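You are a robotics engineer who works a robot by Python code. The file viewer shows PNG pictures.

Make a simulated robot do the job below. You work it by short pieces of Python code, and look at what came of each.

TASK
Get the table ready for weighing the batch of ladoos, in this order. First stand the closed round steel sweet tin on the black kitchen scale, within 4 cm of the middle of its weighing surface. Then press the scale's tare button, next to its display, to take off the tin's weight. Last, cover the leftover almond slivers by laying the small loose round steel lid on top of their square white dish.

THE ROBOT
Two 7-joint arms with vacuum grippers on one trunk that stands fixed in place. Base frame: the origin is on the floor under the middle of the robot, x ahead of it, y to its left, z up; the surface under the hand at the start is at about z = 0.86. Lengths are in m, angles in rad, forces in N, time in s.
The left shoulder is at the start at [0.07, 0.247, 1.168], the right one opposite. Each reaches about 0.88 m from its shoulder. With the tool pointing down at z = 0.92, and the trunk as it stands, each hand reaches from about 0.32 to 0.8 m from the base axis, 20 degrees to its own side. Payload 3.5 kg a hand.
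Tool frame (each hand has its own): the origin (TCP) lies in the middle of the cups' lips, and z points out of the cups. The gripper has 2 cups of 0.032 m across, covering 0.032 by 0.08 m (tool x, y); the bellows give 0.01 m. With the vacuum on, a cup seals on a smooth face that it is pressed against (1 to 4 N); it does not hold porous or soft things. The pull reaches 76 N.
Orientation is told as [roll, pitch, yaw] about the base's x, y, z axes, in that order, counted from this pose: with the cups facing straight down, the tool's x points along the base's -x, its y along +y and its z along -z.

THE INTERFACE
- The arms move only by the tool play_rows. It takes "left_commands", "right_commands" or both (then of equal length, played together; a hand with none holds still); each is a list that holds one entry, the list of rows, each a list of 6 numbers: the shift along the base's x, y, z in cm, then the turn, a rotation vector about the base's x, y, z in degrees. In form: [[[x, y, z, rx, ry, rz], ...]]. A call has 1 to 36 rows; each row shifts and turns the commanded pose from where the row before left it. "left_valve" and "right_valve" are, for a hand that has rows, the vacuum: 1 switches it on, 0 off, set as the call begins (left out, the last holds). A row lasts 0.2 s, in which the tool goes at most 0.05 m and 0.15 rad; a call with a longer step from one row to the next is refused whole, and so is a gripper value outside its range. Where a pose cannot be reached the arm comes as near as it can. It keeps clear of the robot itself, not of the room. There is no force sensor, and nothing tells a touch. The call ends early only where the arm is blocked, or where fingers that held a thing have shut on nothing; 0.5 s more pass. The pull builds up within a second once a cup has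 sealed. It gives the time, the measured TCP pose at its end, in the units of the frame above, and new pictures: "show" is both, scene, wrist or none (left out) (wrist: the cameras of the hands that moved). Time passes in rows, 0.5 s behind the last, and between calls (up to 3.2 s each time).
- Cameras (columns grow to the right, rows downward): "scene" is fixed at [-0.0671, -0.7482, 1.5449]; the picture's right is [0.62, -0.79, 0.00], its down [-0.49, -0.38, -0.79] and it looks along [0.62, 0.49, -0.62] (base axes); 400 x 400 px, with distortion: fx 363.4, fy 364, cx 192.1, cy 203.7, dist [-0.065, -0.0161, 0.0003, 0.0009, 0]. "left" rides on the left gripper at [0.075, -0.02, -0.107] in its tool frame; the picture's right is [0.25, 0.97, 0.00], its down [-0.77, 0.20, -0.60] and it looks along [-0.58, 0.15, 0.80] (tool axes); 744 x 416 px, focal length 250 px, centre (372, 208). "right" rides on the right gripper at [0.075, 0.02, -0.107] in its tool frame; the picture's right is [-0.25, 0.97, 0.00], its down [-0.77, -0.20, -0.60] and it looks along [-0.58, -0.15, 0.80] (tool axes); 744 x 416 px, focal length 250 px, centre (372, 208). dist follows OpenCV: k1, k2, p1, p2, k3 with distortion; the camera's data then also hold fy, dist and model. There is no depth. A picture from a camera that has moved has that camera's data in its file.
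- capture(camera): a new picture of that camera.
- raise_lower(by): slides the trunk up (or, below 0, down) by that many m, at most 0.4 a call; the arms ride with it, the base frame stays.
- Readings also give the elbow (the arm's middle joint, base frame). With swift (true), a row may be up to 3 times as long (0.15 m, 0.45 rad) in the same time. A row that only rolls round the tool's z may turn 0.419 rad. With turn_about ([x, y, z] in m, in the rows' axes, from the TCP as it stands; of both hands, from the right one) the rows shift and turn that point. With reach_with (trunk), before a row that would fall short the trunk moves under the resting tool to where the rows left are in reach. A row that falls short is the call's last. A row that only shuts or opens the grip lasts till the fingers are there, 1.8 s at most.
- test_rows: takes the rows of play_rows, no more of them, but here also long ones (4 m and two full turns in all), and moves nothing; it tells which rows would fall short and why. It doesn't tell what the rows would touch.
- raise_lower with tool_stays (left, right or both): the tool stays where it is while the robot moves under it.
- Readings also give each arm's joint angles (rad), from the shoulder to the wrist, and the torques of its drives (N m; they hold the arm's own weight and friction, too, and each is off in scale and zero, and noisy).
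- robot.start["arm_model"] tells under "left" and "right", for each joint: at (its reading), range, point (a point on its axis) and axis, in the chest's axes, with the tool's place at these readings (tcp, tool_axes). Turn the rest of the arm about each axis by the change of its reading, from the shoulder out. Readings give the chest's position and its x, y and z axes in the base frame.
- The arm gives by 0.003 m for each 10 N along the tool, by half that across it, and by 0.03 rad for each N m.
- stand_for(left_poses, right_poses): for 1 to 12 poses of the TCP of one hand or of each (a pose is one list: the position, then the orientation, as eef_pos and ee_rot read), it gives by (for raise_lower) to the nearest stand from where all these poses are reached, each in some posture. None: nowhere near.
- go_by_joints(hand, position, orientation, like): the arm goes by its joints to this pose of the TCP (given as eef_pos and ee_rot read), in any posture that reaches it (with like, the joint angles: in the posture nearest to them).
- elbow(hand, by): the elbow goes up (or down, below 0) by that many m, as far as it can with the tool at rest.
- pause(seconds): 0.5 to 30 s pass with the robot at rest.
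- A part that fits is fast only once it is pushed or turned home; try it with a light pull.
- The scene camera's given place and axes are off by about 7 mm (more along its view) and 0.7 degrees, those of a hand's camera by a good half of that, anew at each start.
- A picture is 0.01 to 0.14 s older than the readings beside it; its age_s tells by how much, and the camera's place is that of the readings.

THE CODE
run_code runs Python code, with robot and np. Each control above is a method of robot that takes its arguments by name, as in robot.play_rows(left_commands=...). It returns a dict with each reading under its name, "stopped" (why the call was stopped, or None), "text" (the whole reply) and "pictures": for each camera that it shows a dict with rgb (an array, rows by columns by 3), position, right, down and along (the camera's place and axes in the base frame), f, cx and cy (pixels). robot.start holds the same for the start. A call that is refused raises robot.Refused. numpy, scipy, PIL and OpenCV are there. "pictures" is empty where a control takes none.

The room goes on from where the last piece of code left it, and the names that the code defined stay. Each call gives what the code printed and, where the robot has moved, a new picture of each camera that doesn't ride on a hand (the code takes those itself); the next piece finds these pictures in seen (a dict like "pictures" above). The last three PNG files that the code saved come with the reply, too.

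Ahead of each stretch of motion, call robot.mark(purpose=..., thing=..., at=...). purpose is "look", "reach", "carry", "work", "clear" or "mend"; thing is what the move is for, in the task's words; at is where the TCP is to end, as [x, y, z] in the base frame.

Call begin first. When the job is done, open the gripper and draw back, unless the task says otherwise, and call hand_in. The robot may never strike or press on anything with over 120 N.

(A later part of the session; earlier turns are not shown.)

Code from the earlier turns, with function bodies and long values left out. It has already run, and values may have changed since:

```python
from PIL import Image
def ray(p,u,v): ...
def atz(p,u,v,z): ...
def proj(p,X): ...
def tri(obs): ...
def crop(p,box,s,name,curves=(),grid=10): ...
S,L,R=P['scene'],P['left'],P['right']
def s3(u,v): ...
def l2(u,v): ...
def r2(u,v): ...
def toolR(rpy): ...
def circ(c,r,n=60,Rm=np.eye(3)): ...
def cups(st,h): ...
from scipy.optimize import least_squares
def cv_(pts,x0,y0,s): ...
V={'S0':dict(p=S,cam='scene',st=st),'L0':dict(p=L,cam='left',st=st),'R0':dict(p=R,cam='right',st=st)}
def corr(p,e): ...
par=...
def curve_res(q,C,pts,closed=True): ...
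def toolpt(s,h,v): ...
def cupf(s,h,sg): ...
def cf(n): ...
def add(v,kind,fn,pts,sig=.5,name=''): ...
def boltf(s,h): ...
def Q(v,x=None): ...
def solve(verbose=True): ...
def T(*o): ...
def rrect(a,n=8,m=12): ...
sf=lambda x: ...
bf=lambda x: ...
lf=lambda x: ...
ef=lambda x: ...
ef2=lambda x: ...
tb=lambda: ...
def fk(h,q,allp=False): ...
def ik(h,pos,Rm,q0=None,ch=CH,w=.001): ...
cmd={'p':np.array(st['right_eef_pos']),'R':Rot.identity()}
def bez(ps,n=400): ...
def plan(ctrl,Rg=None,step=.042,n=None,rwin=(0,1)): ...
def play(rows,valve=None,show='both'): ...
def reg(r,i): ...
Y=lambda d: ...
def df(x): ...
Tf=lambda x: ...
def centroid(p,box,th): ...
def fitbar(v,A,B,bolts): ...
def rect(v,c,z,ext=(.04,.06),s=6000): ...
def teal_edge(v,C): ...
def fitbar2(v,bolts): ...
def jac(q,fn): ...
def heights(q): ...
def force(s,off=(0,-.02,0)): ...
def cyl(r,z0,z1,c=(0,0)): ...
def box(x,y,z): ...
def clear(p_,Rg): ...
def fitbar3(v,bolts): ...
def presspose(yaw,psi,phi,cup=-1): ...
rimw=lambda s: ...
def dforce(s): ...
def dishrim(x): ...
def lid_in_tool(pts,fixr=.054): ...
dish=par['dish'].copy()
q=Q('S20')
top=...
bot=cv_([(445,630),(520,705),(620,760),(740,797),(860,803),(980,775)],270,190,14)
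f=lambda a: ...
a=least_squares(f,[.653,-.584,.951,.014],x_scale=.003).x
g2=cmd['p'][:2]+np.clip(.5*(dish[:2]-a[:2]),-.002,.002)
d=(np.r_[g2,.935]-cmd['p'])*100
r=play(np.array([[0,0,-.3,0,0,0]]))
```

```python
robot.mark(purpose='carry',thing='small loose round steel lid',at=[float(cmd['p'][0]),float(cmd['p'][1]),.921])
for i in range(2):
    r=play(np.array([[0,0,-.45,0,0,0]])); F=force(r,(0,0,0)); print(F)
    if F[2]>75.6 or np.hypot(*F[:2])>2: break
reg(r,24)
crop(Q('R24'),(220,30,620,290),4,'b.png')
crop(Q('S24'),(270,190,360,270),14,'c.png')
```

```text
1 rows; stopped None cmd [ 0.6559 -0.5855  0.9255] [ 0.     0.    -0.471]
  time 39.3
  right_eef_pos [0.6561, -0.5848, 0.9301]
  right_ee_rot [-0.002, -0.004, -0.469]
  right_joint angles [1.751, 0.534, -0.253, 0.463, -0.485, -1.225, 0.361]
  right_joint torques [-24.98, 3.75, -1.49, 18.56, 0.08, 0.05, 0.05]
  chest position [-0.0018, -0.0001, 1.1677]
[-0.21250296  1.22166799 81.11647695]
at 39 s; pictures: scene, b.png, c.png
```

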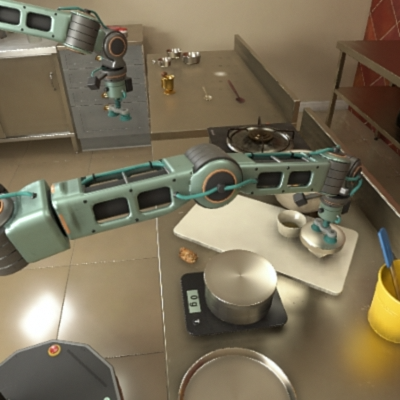

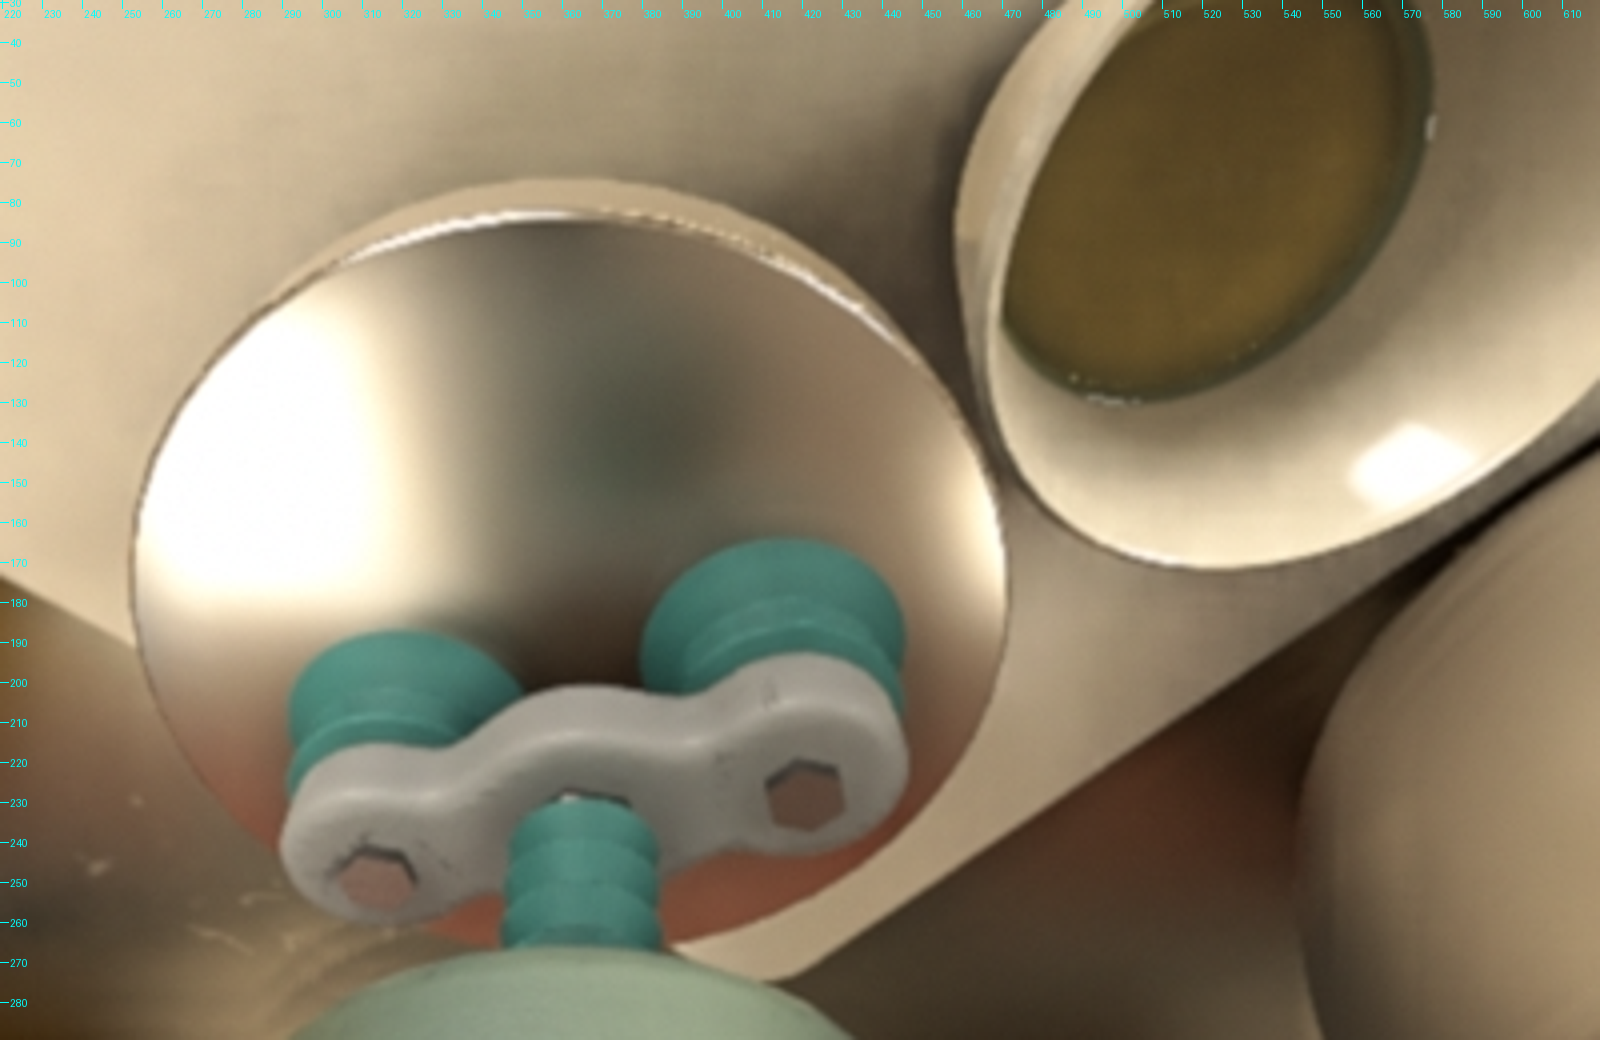

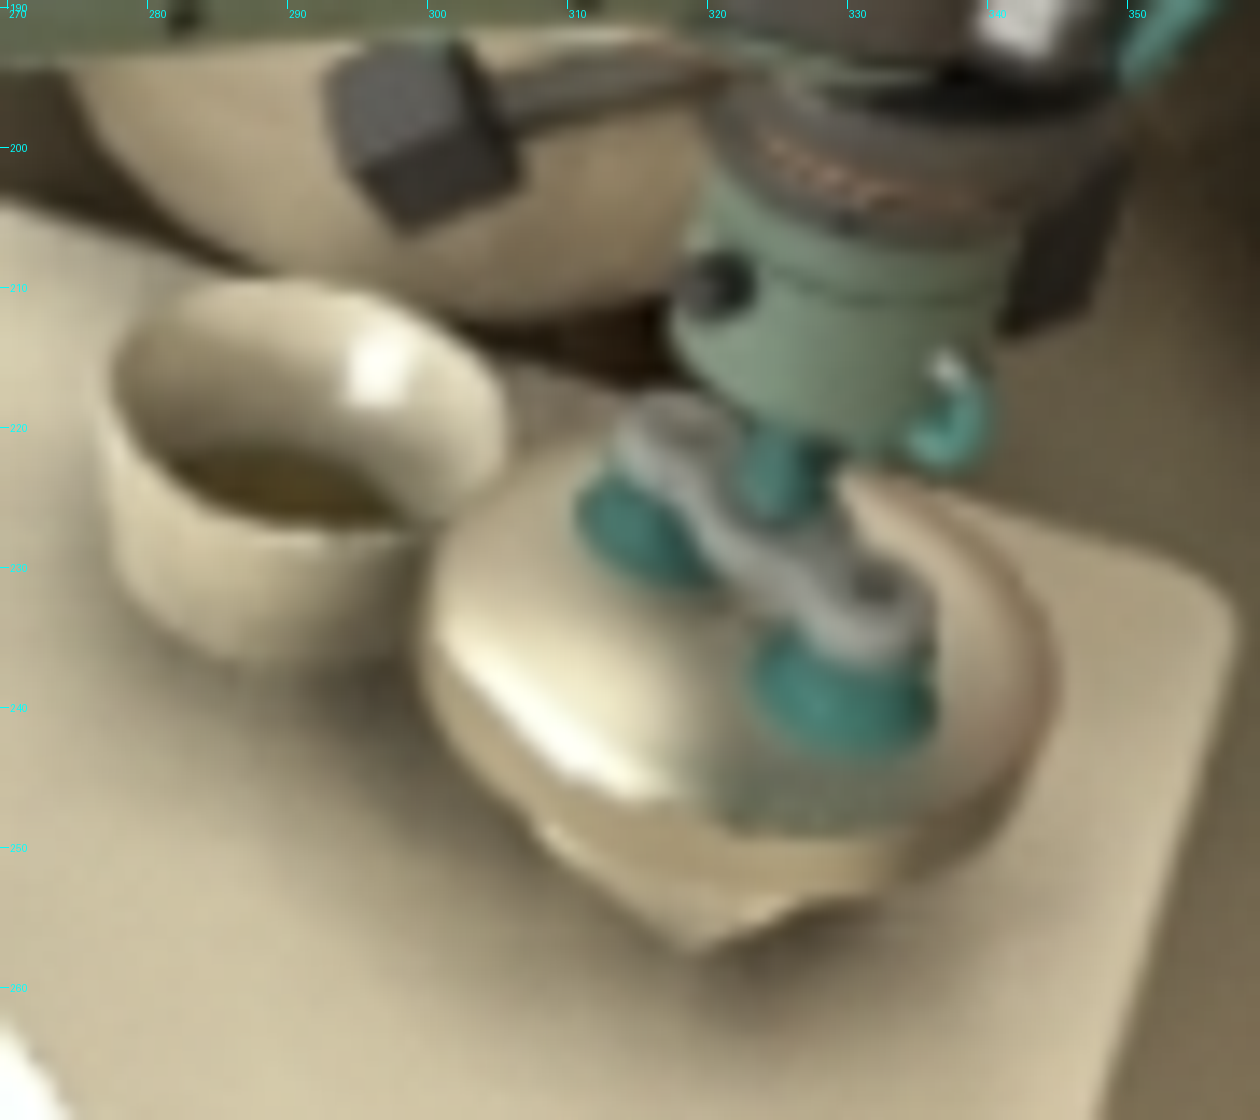

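```python
end=[.585,-.535,1.08]
robot.mark(purpose='clear',thing='small loose round steel lid',at=end)
r=play(np.array([[0,0,.2,0,0,0]]),valve=0,show='none'); F=force(r,(0,0,0)); print(F)
if F[2]>10:
    r=robot.pause(seconds=.5); F=force(r,(0,0,0)); print(F)
assert F[2]<10
r=play(plan([[*cmd['p'][:2],.99],[cmd['p'][0]-.005,cmd['p'][1]+.003,1.03],end],step=.035)); reg(r,25)
crop(Q('R25'),(0,0,744,416),2,'a.png',grid=50)
crop(Q('R25'),(250,130,480,300),5,'b.png',[dishrim(par)])
crop(Q('S25'),(165,195,365,345),7,'c.png')
```

```text
1 rows; stopped None cmd [ 0.6559 -0.5855  0.9275] [ 0.     0.    -0.471]
  time 40.1
  right_eef_pos [0.6567, -0.5851, 0.9285]
  right_ee_rot [-0.002, -0.004, -0.469]
  right_joint angles [1.756, 0.532, -0.264, 0.475, -0.49, -1.213, 0.367]
  right_joint torques [20.75, -1.45, 0.24, -6.85, -0.02, -0.17, 0.04]
  chest position [-0.0004, 0.0, 1.1681]
[ 0.69475043 -0.03897987  1.4762197 ]
8 rows; stopped None cmd [ 0.585 -0.535  1.08 ] [ 0.     0.    -0.471]
  time 42.0
  right_eef_pos [0.5857, -0.5362, 1.0789]
  right_ee_rot [-0.002, -0.004, -0.469]
  right_joint angles [2.32, 0.276, -0.67, 1.175, -0.674, -1.051, 0.421]
  right_joint torques [18.78, -6.48, -1.69, -6.94, -0.04, -0.04, 0.08]
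  chest position [0.0005, -0.0012, 1.1683]
at 42 s; pictures: scene, a.png, b.png, c.png
```

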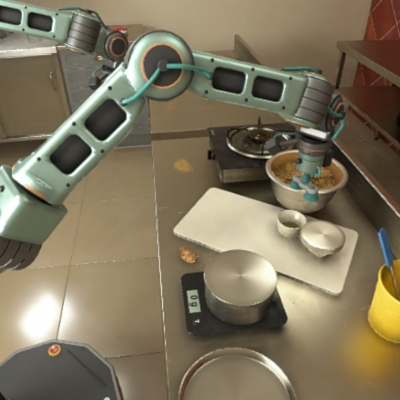

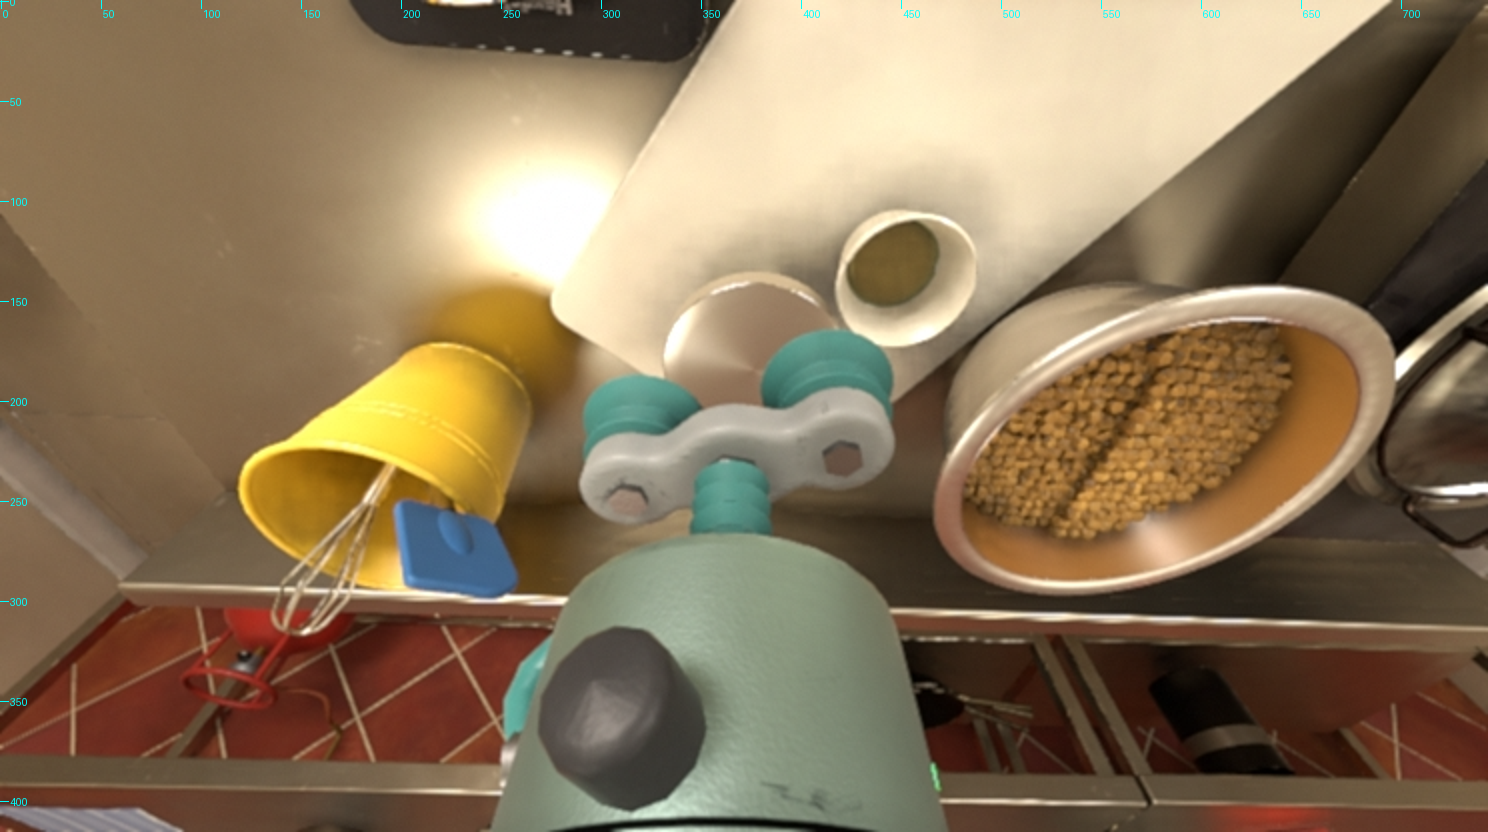

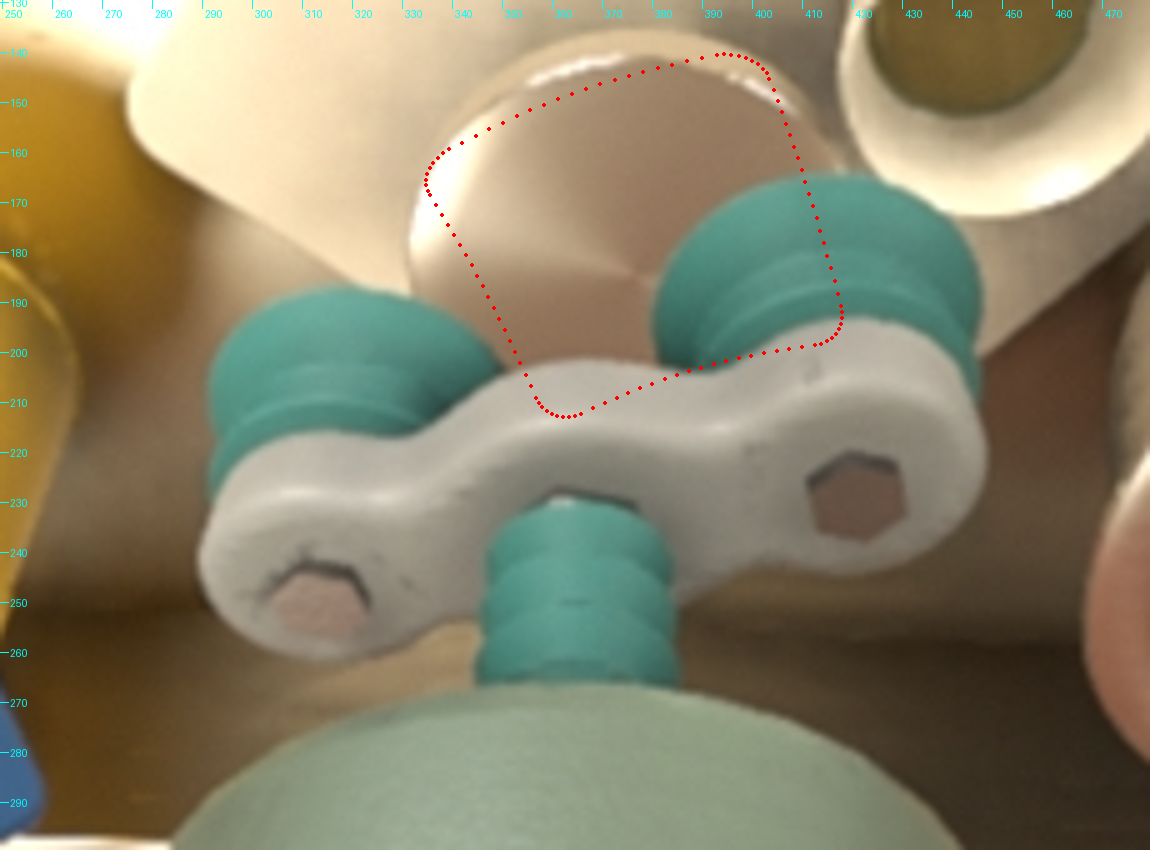

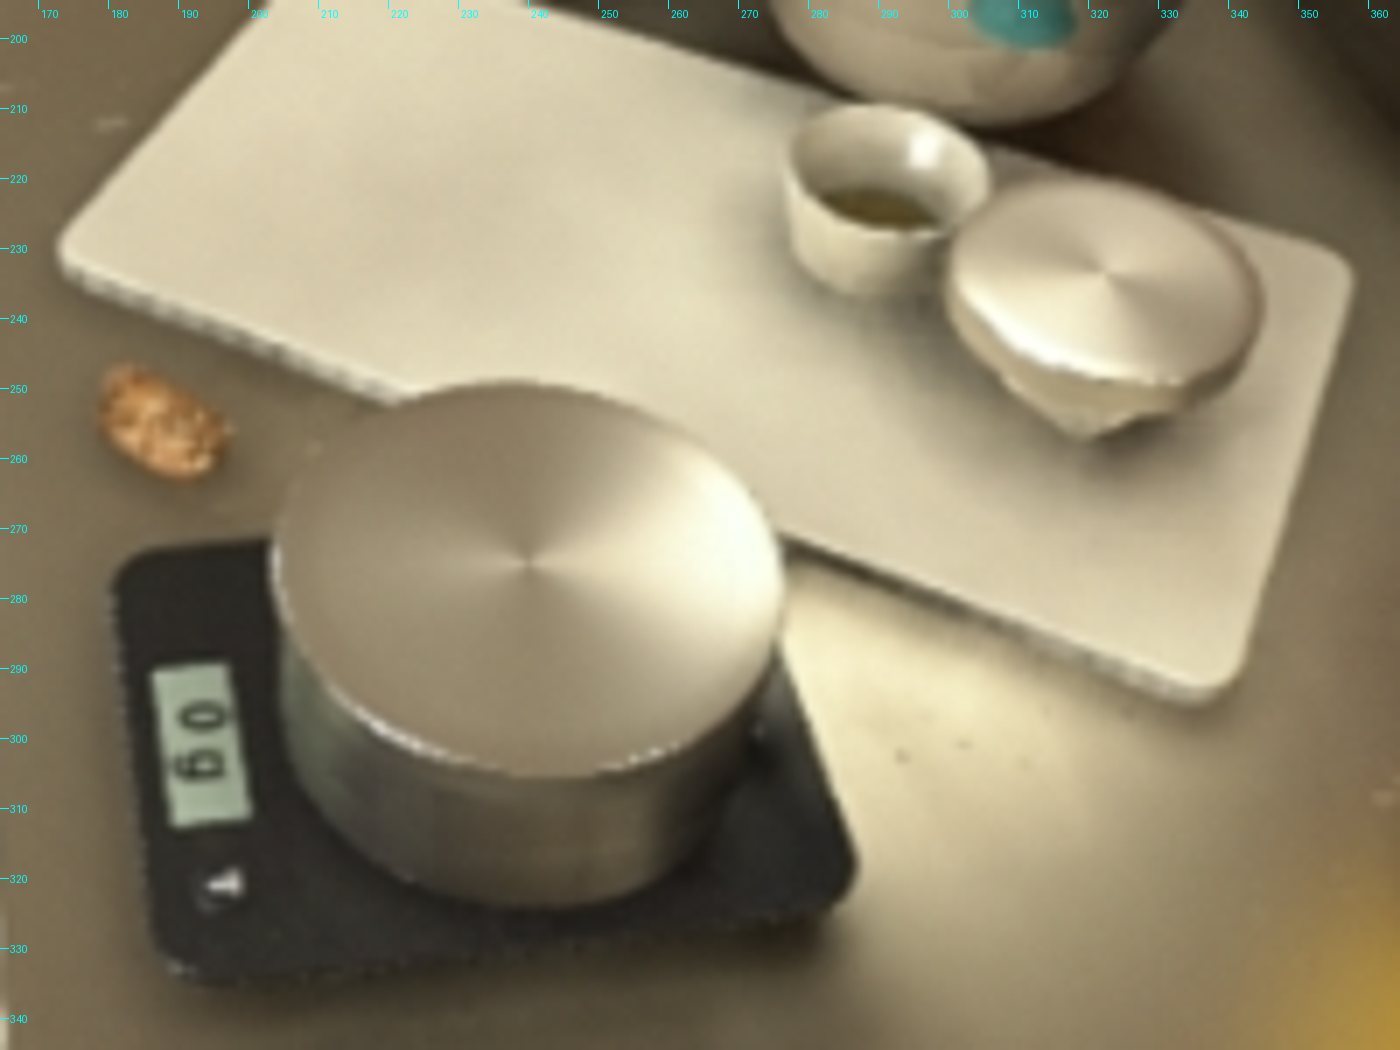

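```python
X,res_=T(('S25',*cv_([(1105,275)],165,195,7)[0]),('R25',*cv_([(637,277)],250,130,5)[0]))
print('lid centre',X.round(4),res_,'off dish',np.linalg.norm(X[:2]-dish[:2]).round(4))
t_=atz(Q('S25'),*cv_([(528,563)],165,195,7)[0],.952);print('tin',t_.round(4),'off middle',np.linalg.norm(t_[:2]-par['scale'][:2]).round(4))
Image.fromarray(np.hstack([S['rgb'],V['S25']['p']['rgb']])).resize((1600,800),Image.LANCZOS).save('a.png')
```

```text
lid centre [ 0.6507 -0.584   0.9323] [array([ 0.1, -0.1]), array([ 0. , -0.3])] off dish 0.0024
tin [ 0.3989 -0.5     0.952 ] off middle 0.0156
at 42 s; pictures: a.png
```

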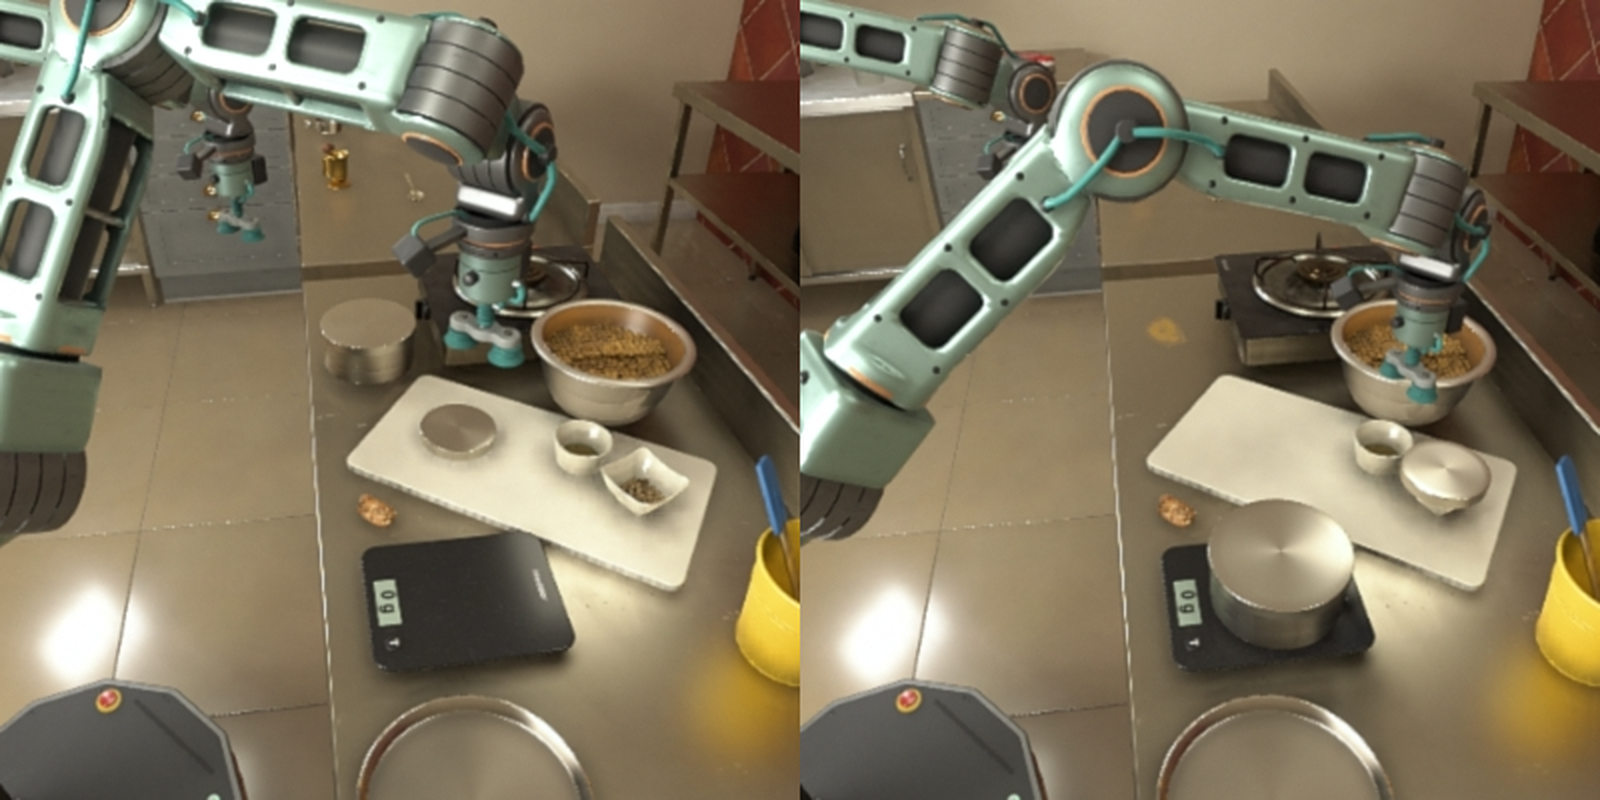

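Request:
hand_in()

```text
Handed in.
```

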